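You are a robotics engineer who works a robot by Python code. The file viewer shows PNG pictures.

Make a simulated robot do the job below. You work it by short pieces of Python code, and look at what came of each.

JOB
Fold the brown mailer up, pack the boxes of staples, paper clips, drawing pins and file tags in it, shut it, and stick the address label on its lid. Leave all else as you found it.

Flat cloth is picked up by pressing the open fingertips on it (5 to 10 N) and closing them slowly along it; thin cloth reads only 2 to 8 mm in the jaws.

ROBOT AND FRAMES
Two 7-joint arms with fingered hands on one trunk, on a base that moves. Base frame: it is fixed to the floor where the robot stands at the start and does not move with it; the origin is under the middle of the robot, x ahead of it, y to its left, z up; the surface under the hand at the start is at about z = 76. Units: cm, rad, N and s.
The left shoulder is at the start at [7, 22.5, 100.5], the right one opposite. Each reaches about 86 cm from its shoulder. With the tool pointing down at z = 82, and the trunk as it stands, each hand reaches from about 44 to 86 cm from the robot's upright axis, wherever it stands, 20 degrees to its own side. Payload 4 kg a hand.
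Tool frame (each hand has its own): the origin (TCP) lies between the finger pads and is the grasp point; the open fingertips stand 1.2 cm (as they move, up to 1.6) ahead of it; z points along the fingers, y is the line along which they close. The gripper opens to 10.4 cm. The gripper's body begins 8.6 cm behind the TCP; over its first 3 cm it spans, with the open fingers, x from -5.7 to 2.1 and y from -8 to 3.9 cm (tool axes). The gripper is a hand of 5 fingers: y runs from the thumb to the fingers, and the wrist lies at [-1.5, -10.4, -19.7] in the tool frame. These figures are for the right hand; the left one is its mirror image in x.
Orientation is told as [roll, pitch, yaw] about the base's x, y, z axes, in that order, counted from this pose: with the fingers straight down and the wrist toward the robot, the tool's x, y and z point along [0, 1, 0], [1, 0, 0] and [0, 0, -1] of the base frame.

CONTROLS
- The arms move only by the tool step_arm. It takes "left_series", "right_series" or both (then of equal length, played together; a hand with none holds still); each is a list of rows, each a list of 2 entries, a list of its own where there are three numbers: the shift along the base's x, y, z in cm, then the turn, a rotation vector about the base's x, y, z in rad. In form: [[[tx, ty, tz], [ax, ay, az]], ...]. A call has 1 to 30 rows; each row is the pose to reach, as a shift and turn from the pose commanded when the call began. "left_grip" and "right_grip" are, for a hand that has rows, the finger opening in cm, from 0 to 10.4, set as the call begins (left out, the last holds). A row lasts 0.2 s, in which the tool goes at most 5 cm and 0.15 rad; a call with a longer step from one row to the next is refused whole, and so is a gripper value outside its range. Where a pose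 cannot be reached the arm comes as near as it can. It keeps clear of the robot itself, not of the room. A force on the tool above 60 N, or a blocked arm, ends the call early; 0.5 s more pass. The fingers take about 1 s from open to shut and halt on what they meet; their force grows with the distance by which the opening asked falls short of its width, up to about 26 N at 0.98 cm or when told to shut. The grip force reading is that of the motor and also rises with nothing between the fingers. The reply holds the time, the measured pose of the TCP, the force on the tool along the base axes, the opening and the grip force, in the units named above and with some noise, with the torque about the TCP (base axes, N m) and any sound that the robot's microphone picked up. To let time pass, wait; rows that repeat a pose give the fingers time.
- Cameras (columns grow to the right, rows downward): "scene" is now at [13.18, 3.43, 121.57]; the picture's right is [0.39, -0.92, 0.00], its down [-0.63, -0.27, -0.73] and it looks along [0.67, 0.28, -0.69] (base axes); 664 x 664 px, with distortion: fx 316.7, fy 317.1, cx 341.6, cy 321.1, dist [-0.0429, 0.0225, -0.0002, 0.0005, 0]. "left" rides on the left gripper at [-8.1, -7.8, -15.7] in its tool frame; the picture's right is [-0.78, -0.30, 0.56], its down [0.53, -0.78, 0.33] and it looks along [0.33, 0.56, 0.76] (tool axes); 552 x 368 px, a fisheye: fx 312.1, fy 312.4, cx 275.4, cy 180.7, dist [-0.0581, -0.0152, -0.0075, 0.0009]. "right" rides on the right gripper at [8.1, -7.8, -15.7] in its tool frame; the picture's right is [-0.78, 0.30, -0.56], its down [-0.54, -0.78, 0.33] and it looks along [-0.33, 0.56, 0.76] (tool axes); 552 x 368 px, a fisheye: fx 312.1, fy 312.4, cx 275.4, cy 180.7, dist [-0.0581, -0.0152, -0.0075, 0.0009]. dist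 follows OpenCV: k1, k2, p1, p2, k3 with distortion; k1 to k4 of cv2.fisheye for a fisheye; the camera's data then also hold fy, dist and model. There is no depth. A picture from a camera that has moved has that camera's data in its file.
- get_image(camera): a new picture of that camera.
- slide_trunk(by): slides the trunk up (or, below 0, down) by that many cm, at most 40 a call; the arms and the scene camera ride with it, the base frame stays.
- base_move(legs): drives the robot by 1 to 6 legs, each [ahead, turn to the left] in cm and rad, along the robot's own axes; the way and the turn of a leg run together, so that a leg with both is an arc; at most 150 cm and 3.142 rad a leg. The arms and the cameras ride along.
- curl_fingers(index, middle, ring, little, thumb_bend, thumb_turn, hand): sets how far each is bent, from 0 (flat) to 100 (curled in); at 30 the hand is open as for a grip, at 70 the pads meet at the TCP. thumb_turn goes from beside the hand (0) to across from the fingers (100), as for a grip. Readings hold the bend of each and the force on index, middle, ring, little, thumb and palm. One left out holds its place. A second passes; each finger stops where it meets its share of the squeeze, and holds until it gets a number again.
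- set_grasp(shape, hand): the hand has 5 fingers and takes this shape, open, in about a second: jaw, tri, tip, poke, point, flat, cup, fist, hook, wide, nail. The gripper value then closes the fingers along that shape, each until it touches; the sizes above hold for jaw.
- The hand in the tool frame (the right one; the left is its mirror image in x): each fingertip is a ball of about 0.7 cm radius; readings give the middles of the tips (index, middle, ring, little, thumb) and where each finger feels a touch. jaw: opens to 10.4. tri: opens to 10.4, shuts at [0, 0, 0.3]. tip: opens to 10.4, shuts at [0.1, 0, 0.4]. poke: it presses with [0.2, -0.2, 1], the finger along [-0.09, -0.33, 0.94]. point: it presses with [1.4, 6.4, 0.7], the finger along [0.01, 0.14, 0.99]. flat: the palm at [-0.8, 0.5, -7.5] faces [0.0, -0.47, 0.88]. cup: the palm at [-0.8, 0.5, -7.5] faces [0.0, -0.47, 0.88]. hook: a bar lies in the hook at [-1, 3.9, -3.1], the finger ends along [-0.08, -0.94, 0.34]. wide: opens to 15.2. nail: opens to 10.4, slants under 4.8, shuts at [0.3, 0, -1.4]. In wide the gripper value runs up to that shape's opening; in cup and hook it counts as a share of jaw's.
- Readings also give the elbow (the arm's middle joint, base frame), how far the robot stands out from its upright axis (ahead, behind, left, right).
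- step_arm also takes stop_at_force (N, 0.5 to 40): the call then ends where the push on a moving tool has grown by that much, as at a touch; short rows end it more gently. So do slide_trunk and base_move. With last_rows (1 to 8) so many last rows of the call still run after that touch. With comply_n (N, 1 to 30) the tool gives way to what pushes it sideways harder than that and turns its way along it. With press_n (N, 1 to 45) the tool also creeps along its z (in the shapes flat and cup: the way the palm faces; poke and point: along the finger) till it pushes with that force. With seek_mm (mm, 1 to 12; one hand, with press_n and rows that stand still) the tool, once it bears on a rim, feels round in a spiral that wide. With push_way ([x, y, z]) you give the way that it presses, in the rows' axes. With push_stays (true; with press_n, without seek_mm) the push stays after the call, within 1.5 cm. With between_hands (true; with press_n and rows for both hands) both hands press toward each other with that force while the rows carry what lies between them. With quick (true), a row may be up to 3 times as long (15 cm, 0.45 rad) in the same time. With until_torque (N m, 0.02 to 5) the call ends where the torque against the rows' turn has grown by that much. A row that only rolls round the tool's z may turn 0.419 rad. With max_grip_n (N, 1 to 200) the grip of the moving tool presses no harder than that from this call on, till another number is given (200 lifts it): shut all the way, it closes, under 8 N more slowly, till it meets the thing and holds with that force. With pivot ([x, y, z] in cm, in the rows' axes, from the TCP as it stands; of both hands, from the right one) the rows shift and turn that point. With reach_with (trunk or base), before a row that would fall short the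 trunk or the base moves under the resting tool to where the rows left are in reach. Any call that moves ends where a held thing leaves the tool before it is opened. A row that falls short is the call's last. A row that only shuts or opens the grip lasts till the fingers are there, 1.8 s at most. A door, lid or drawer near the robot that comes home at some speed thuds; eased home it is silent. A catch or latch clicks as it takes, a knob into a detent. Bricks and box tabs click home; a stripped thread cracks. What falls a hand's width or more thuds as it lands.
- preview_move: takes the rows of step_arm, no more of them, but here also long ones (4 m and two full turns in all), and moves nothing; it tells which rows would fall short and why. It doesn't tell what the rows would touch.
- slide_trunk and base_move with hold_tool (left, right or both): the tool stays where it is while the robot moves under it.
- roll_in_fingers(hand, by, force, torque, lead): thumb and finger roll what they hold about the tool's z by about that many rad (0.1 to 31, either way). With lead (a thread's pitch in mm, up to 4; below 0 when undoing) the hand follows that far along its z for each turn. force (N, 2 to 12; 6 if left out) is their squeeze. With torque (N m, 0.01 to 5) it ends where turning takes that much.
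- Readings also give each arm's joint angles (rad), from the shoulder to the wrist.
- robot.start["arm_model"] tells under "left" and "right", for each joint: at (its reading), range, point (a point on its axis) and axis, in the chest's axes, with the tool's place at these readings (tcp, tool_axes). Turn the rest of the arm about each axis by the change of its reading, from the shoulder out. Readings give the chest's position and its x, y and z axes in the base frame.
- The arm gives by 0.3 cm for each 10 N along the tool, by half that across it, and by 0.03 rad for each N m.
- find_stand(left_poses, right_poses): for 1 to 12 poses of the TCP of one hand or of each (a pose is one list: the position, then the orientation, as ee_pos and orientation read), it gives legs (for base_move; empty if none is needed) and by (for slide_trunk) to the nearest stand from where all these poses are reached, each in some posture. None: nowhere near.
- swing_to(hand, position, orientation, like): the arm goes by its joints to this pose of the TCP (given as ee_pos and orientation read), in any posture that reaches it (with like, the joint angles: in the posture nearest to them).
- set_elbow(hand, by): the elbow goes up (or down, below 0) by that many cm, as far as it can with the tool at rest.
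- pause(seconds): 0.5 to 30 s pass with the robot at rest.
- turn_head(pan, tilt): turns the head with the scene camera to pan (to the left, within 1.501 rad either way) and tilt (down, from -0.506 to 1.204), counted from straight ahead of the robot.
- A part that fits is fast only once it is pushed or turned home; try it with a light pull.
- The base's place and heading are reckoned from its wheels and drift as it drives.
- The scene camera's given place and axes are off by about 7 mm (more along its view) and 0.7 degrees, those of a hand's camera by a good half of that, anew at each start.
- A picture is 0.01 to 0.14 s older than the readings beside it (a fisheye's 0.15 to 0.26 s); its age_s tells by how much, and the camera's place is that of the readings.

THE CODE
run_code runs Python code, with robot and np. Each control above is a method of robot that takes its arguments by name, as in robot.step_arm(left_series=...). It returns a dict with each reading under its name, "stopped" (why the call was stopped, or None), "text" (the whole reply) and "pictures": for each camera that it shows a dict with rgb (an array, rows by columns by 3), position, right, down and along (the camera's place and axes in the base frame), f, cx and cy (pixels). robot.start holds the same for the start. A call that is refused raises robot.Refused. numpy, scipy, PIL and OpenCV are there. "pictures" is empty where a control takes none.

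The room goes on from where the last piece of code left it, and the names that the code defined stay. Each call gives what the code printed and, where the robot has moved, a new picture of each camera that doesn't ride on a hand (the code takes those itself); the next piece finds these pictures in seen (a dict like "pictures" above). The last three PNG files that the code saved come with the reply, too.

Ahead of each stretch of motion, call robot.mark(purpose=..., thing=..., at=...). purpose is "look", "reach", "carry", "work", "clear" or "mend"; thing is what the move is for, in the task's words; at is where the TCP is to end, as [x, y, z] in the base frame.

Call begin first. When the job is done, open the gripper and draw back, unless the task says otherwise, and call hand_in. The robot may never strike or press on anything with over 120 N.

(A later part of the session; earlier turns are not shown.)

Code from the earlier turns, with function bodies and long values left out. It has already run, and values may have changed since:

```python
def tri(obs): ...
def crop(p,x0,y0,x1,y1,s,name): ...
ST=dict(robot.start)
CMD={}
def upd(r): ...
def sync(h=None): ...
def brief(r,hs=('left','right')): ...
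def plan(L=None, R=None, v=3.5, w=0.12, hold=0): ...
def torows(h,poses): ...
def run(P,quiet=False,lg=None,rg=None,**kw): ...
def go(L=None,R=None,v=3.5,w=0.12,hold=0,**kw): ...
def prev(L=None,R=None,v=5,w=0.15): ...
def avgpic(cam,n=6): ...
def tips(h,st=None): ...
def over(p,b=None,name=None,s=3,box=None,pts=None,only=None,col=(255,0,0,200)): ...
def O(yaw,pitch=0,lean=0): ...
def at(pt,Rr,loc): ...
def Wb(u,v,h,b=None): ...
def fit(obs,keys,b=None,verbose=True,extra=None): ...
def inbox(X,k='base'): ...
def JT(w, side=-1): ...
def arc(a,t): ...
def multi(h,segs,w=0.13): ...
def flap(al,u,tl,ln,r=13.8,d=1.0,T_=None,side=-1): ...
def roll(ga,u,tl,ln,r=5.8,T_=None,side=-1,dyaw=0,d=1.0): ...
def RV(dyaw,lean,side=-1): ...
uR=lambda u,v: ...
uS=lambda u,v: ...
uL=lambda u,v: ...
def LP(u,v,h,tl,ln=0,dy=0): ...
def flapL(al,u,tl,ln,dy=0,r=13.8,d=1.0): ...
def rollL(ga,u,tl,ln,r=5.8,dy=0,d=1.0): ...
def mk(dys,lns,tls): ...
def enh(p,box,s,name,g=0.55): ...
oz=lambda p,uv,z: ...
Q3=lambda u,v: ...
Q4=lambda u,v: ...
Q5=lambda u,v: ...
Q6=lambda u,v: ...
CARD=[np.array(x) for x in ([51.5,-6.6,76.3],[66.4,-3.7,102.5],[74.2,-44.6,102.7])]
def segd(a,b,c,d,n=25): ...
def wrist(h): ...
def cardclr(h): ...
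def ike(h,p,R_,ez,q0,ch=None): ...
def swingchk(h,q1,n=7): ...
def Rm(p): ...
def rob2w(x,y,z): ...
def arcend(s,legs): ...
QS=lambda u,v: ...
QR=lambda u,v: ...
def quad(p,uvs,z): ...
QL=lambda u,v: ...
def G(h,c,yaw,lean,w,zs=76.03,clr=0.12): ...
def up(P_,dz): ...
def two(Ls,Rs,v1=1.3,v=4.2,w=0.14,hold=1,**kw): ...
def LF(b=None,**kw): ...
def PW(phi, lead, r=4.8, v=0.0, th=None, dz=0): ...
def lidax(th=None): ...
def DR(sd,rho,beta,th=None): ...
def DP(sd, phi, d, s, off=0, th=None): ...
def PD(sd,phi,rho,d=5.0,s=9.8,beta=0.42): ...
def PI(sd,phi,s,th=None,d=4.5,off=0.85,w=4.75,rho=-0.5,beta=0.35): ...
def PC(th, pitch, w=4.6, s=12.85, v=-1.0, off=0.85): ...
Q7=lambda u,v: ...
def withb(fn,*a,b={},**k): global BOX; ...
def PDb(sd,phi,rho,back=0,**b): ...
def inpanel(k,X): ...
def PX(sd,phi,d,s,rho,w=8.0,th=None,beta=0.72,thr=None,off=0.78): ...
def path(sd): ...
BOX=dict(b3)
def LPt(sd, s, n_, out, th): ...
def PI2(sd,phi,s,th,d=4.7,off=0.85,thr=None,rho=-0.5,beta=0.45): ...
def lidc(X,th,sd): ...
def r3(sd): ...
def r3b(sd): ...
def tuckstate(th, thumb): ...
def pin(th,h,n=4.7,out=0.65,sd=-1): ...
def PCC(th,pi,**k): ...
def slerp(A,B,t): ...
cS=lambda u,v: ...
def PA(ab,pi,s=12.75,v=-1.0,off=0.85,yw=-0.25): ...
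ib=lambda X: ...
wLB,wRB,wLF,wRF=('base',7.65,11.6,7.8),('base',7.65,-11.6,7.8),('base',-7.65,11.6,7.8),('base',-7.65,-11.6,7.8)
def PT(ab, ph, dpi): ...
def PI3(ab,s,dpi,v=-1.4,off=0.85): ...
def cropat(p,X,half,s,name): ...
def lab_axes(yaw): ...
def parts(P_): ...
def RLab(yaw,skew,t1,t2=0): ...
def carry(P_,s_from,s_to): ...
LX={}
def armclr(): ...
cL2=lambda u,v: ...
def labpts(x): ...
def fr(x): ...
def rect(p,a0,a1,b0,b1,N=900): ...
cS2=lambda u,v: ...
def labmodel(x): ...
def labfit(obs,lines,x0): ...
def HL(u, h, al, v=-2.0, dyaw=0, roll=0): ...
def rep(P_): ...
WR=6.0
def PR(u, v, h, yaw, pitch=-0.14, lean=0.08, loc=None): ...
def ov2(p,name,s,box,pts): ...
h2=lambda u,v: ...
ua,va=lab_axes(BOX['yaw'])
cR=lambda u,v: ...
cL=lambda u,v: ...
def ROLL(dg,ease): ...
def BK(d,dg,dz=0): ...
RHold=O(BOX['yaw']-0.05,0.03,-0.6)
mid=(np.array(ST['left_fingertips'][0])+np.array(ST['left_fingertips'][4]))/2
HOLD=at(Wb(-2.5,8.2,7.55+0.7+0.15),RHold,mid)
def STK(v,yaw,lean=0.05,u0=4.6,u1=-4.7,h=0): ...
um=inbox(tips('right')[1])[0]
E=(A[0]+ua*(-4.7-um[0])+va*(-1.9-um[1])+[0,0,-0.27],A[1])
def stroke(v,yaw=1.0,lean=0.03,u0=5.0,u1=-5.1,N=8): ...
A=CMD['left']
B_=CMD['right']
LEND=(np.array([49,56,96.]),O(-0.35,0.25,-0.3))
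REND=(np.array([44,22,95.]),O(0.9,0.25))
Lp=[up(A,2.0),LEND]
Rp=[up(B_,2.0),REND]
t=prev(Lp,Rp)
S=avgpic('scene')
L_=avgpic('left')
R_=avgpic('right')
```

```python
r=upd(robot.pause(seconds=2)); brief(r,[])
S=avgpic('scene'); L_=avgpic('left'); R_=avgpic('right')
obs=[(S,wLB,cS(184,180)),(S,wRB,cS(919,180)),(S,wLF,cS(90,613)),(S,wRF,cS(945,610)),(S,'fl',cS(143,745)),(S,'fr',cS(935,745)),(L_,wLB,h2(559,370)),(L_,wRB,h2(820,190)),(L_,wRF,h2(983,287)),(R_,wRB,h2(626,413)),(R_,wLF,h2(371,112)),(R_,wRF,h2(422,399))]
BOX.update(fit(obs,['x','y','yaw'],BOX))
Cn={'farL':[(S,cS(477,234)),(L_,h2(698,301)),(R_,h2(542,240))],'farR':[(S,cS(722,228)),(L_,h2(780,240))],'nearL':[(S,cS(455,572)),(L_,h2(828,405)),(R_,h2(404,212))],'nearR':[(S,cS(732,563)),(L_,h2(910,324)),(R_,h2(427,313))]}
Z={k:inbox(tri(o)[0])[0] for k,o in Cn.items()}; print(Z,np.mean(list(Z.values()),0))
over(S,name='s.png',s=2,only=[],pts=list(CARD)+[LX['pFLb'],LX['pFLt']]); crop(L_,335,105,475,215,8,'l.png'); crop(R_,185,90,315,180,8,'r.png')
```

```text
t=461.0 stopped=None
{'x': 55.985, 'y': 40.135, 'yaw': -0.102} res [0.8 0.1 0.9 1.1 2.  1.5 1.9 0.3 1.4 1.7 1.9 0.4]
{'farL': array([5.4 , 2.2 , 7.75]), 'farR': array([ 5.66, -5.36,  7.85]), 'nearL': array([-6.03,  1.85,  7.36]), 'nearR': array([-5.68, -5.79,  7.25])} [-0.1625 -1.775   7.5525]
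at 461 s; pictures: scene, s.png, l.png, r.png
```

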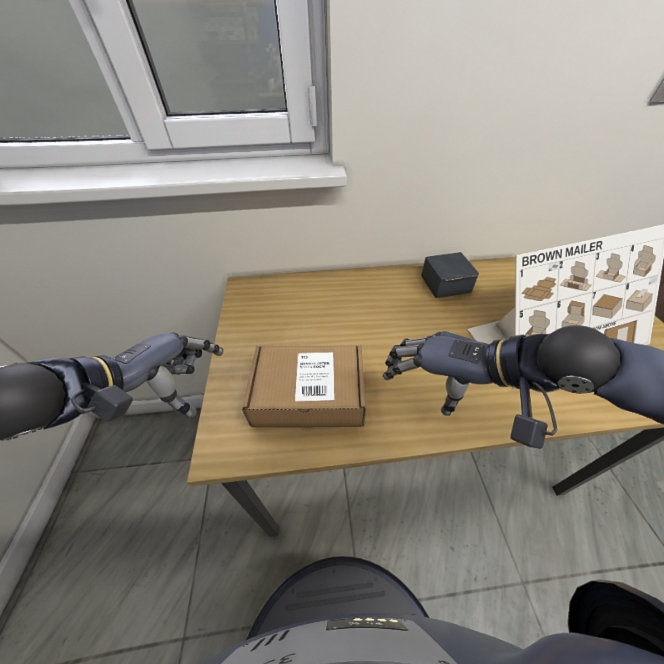

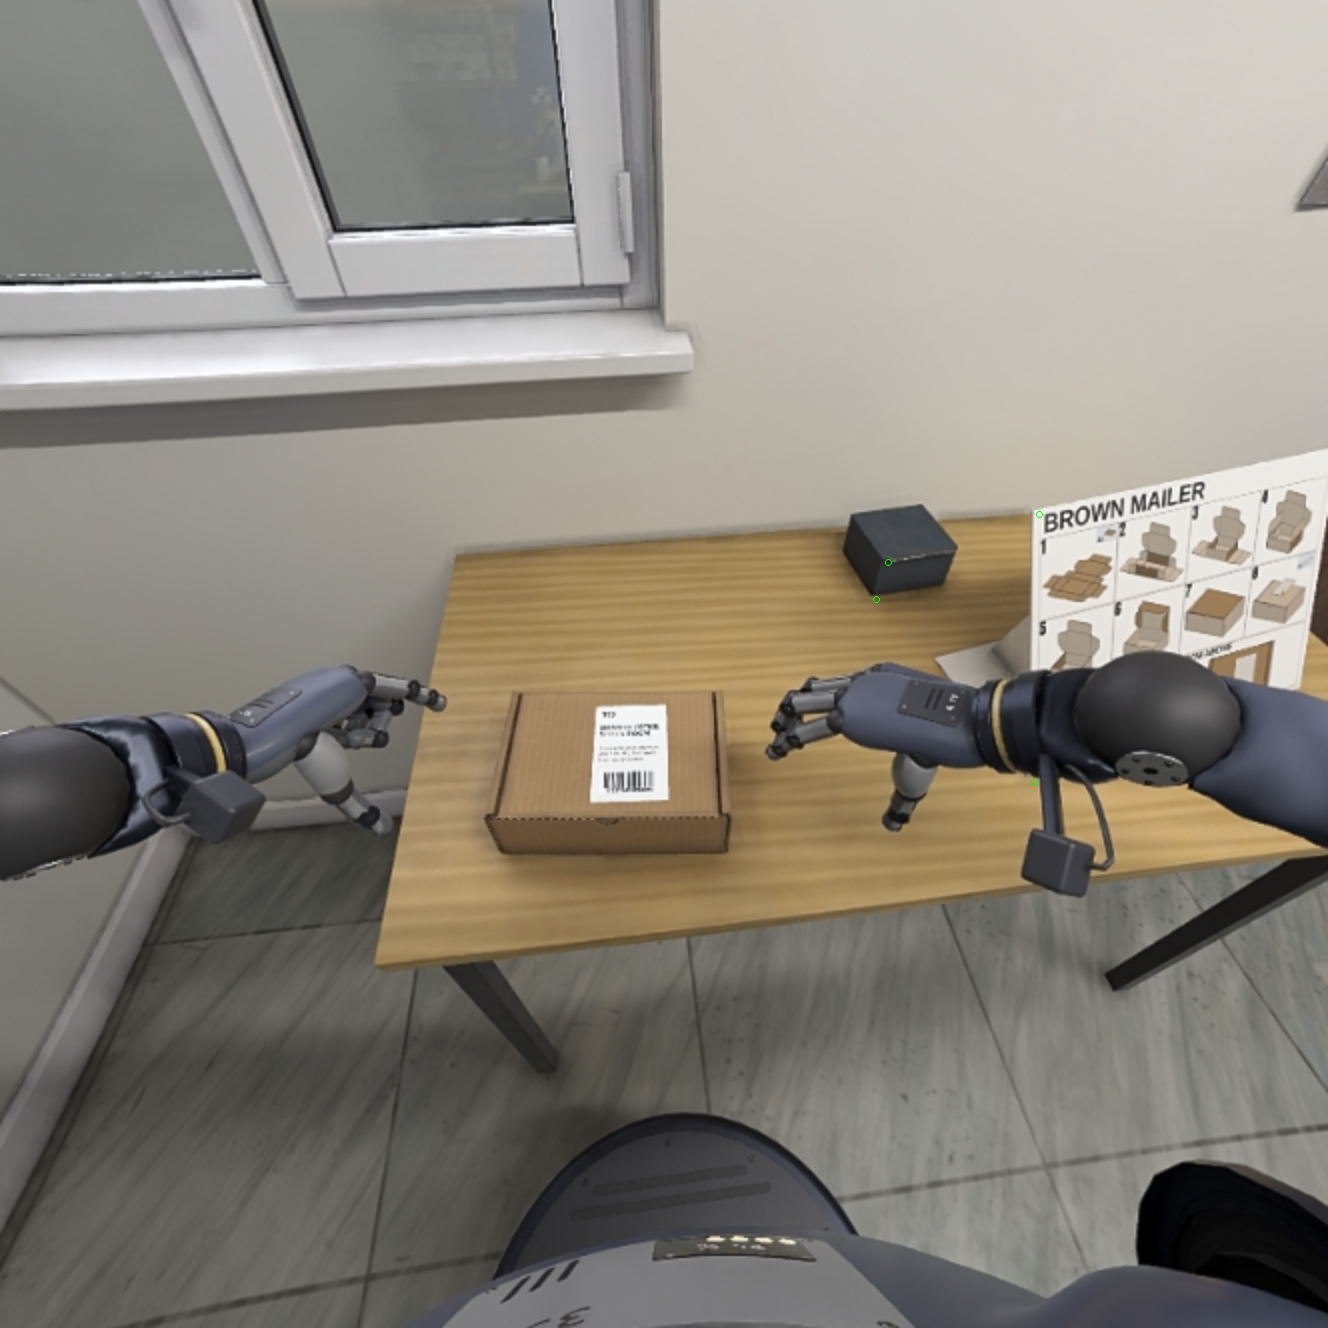

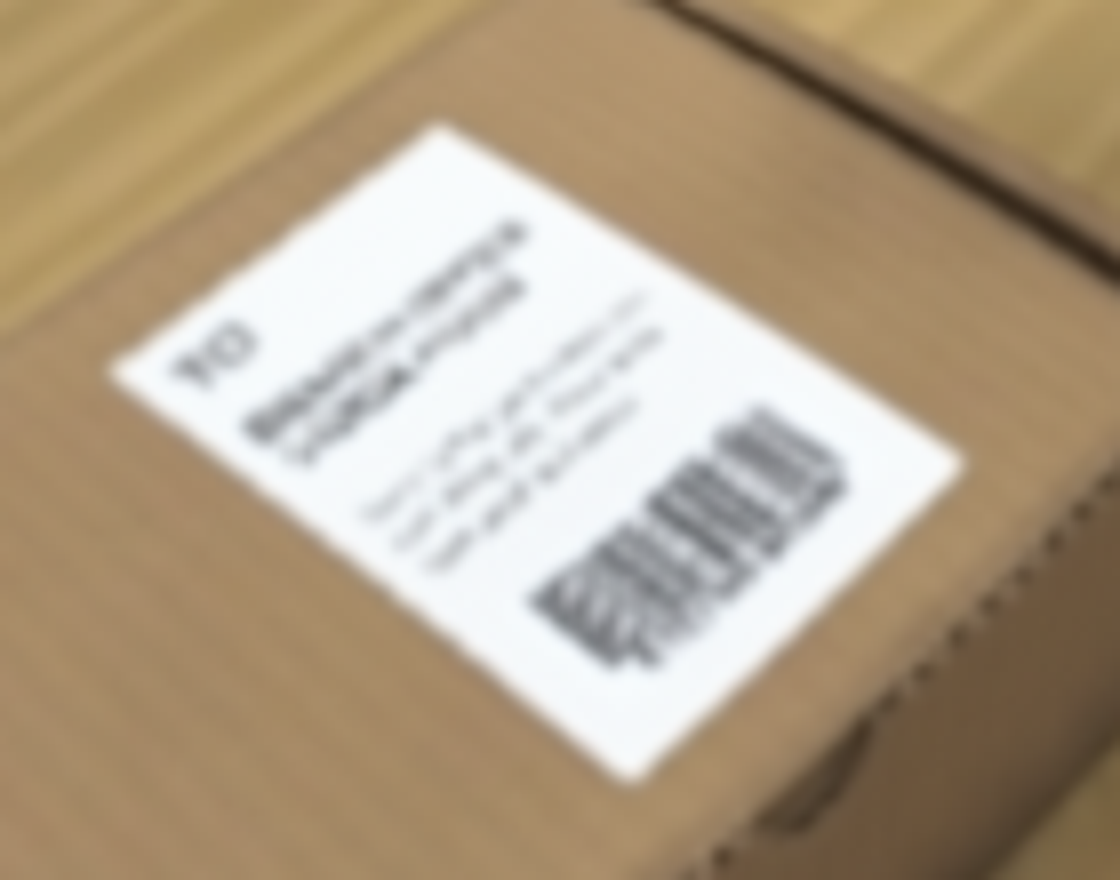

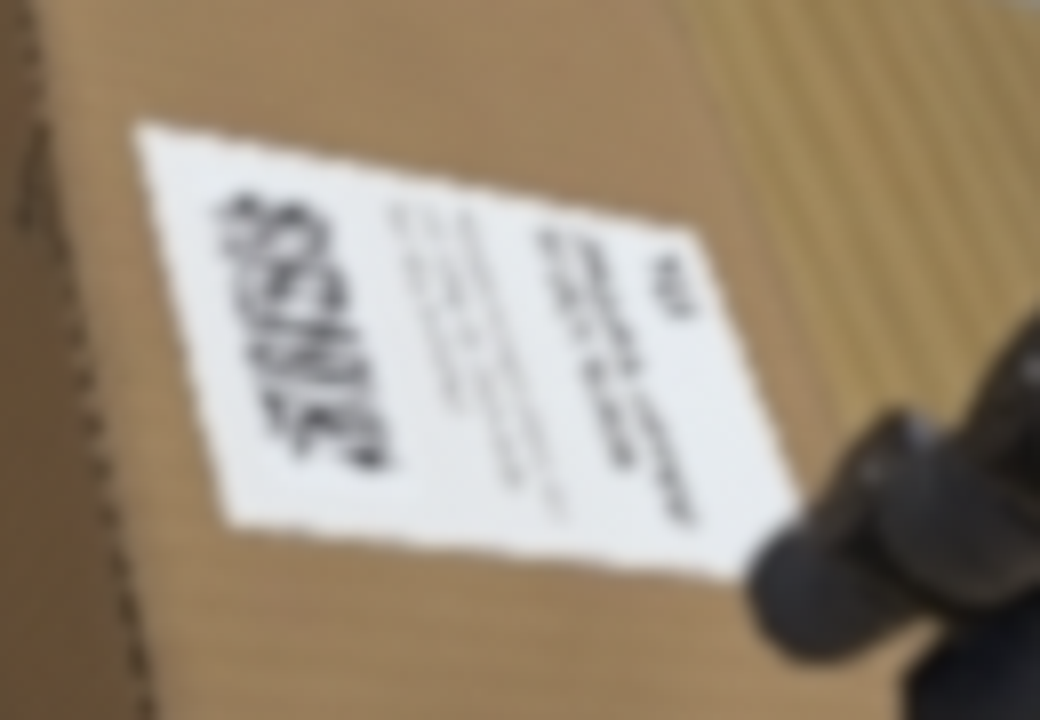

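Request:
hand_in()

```text
Handed in.
```

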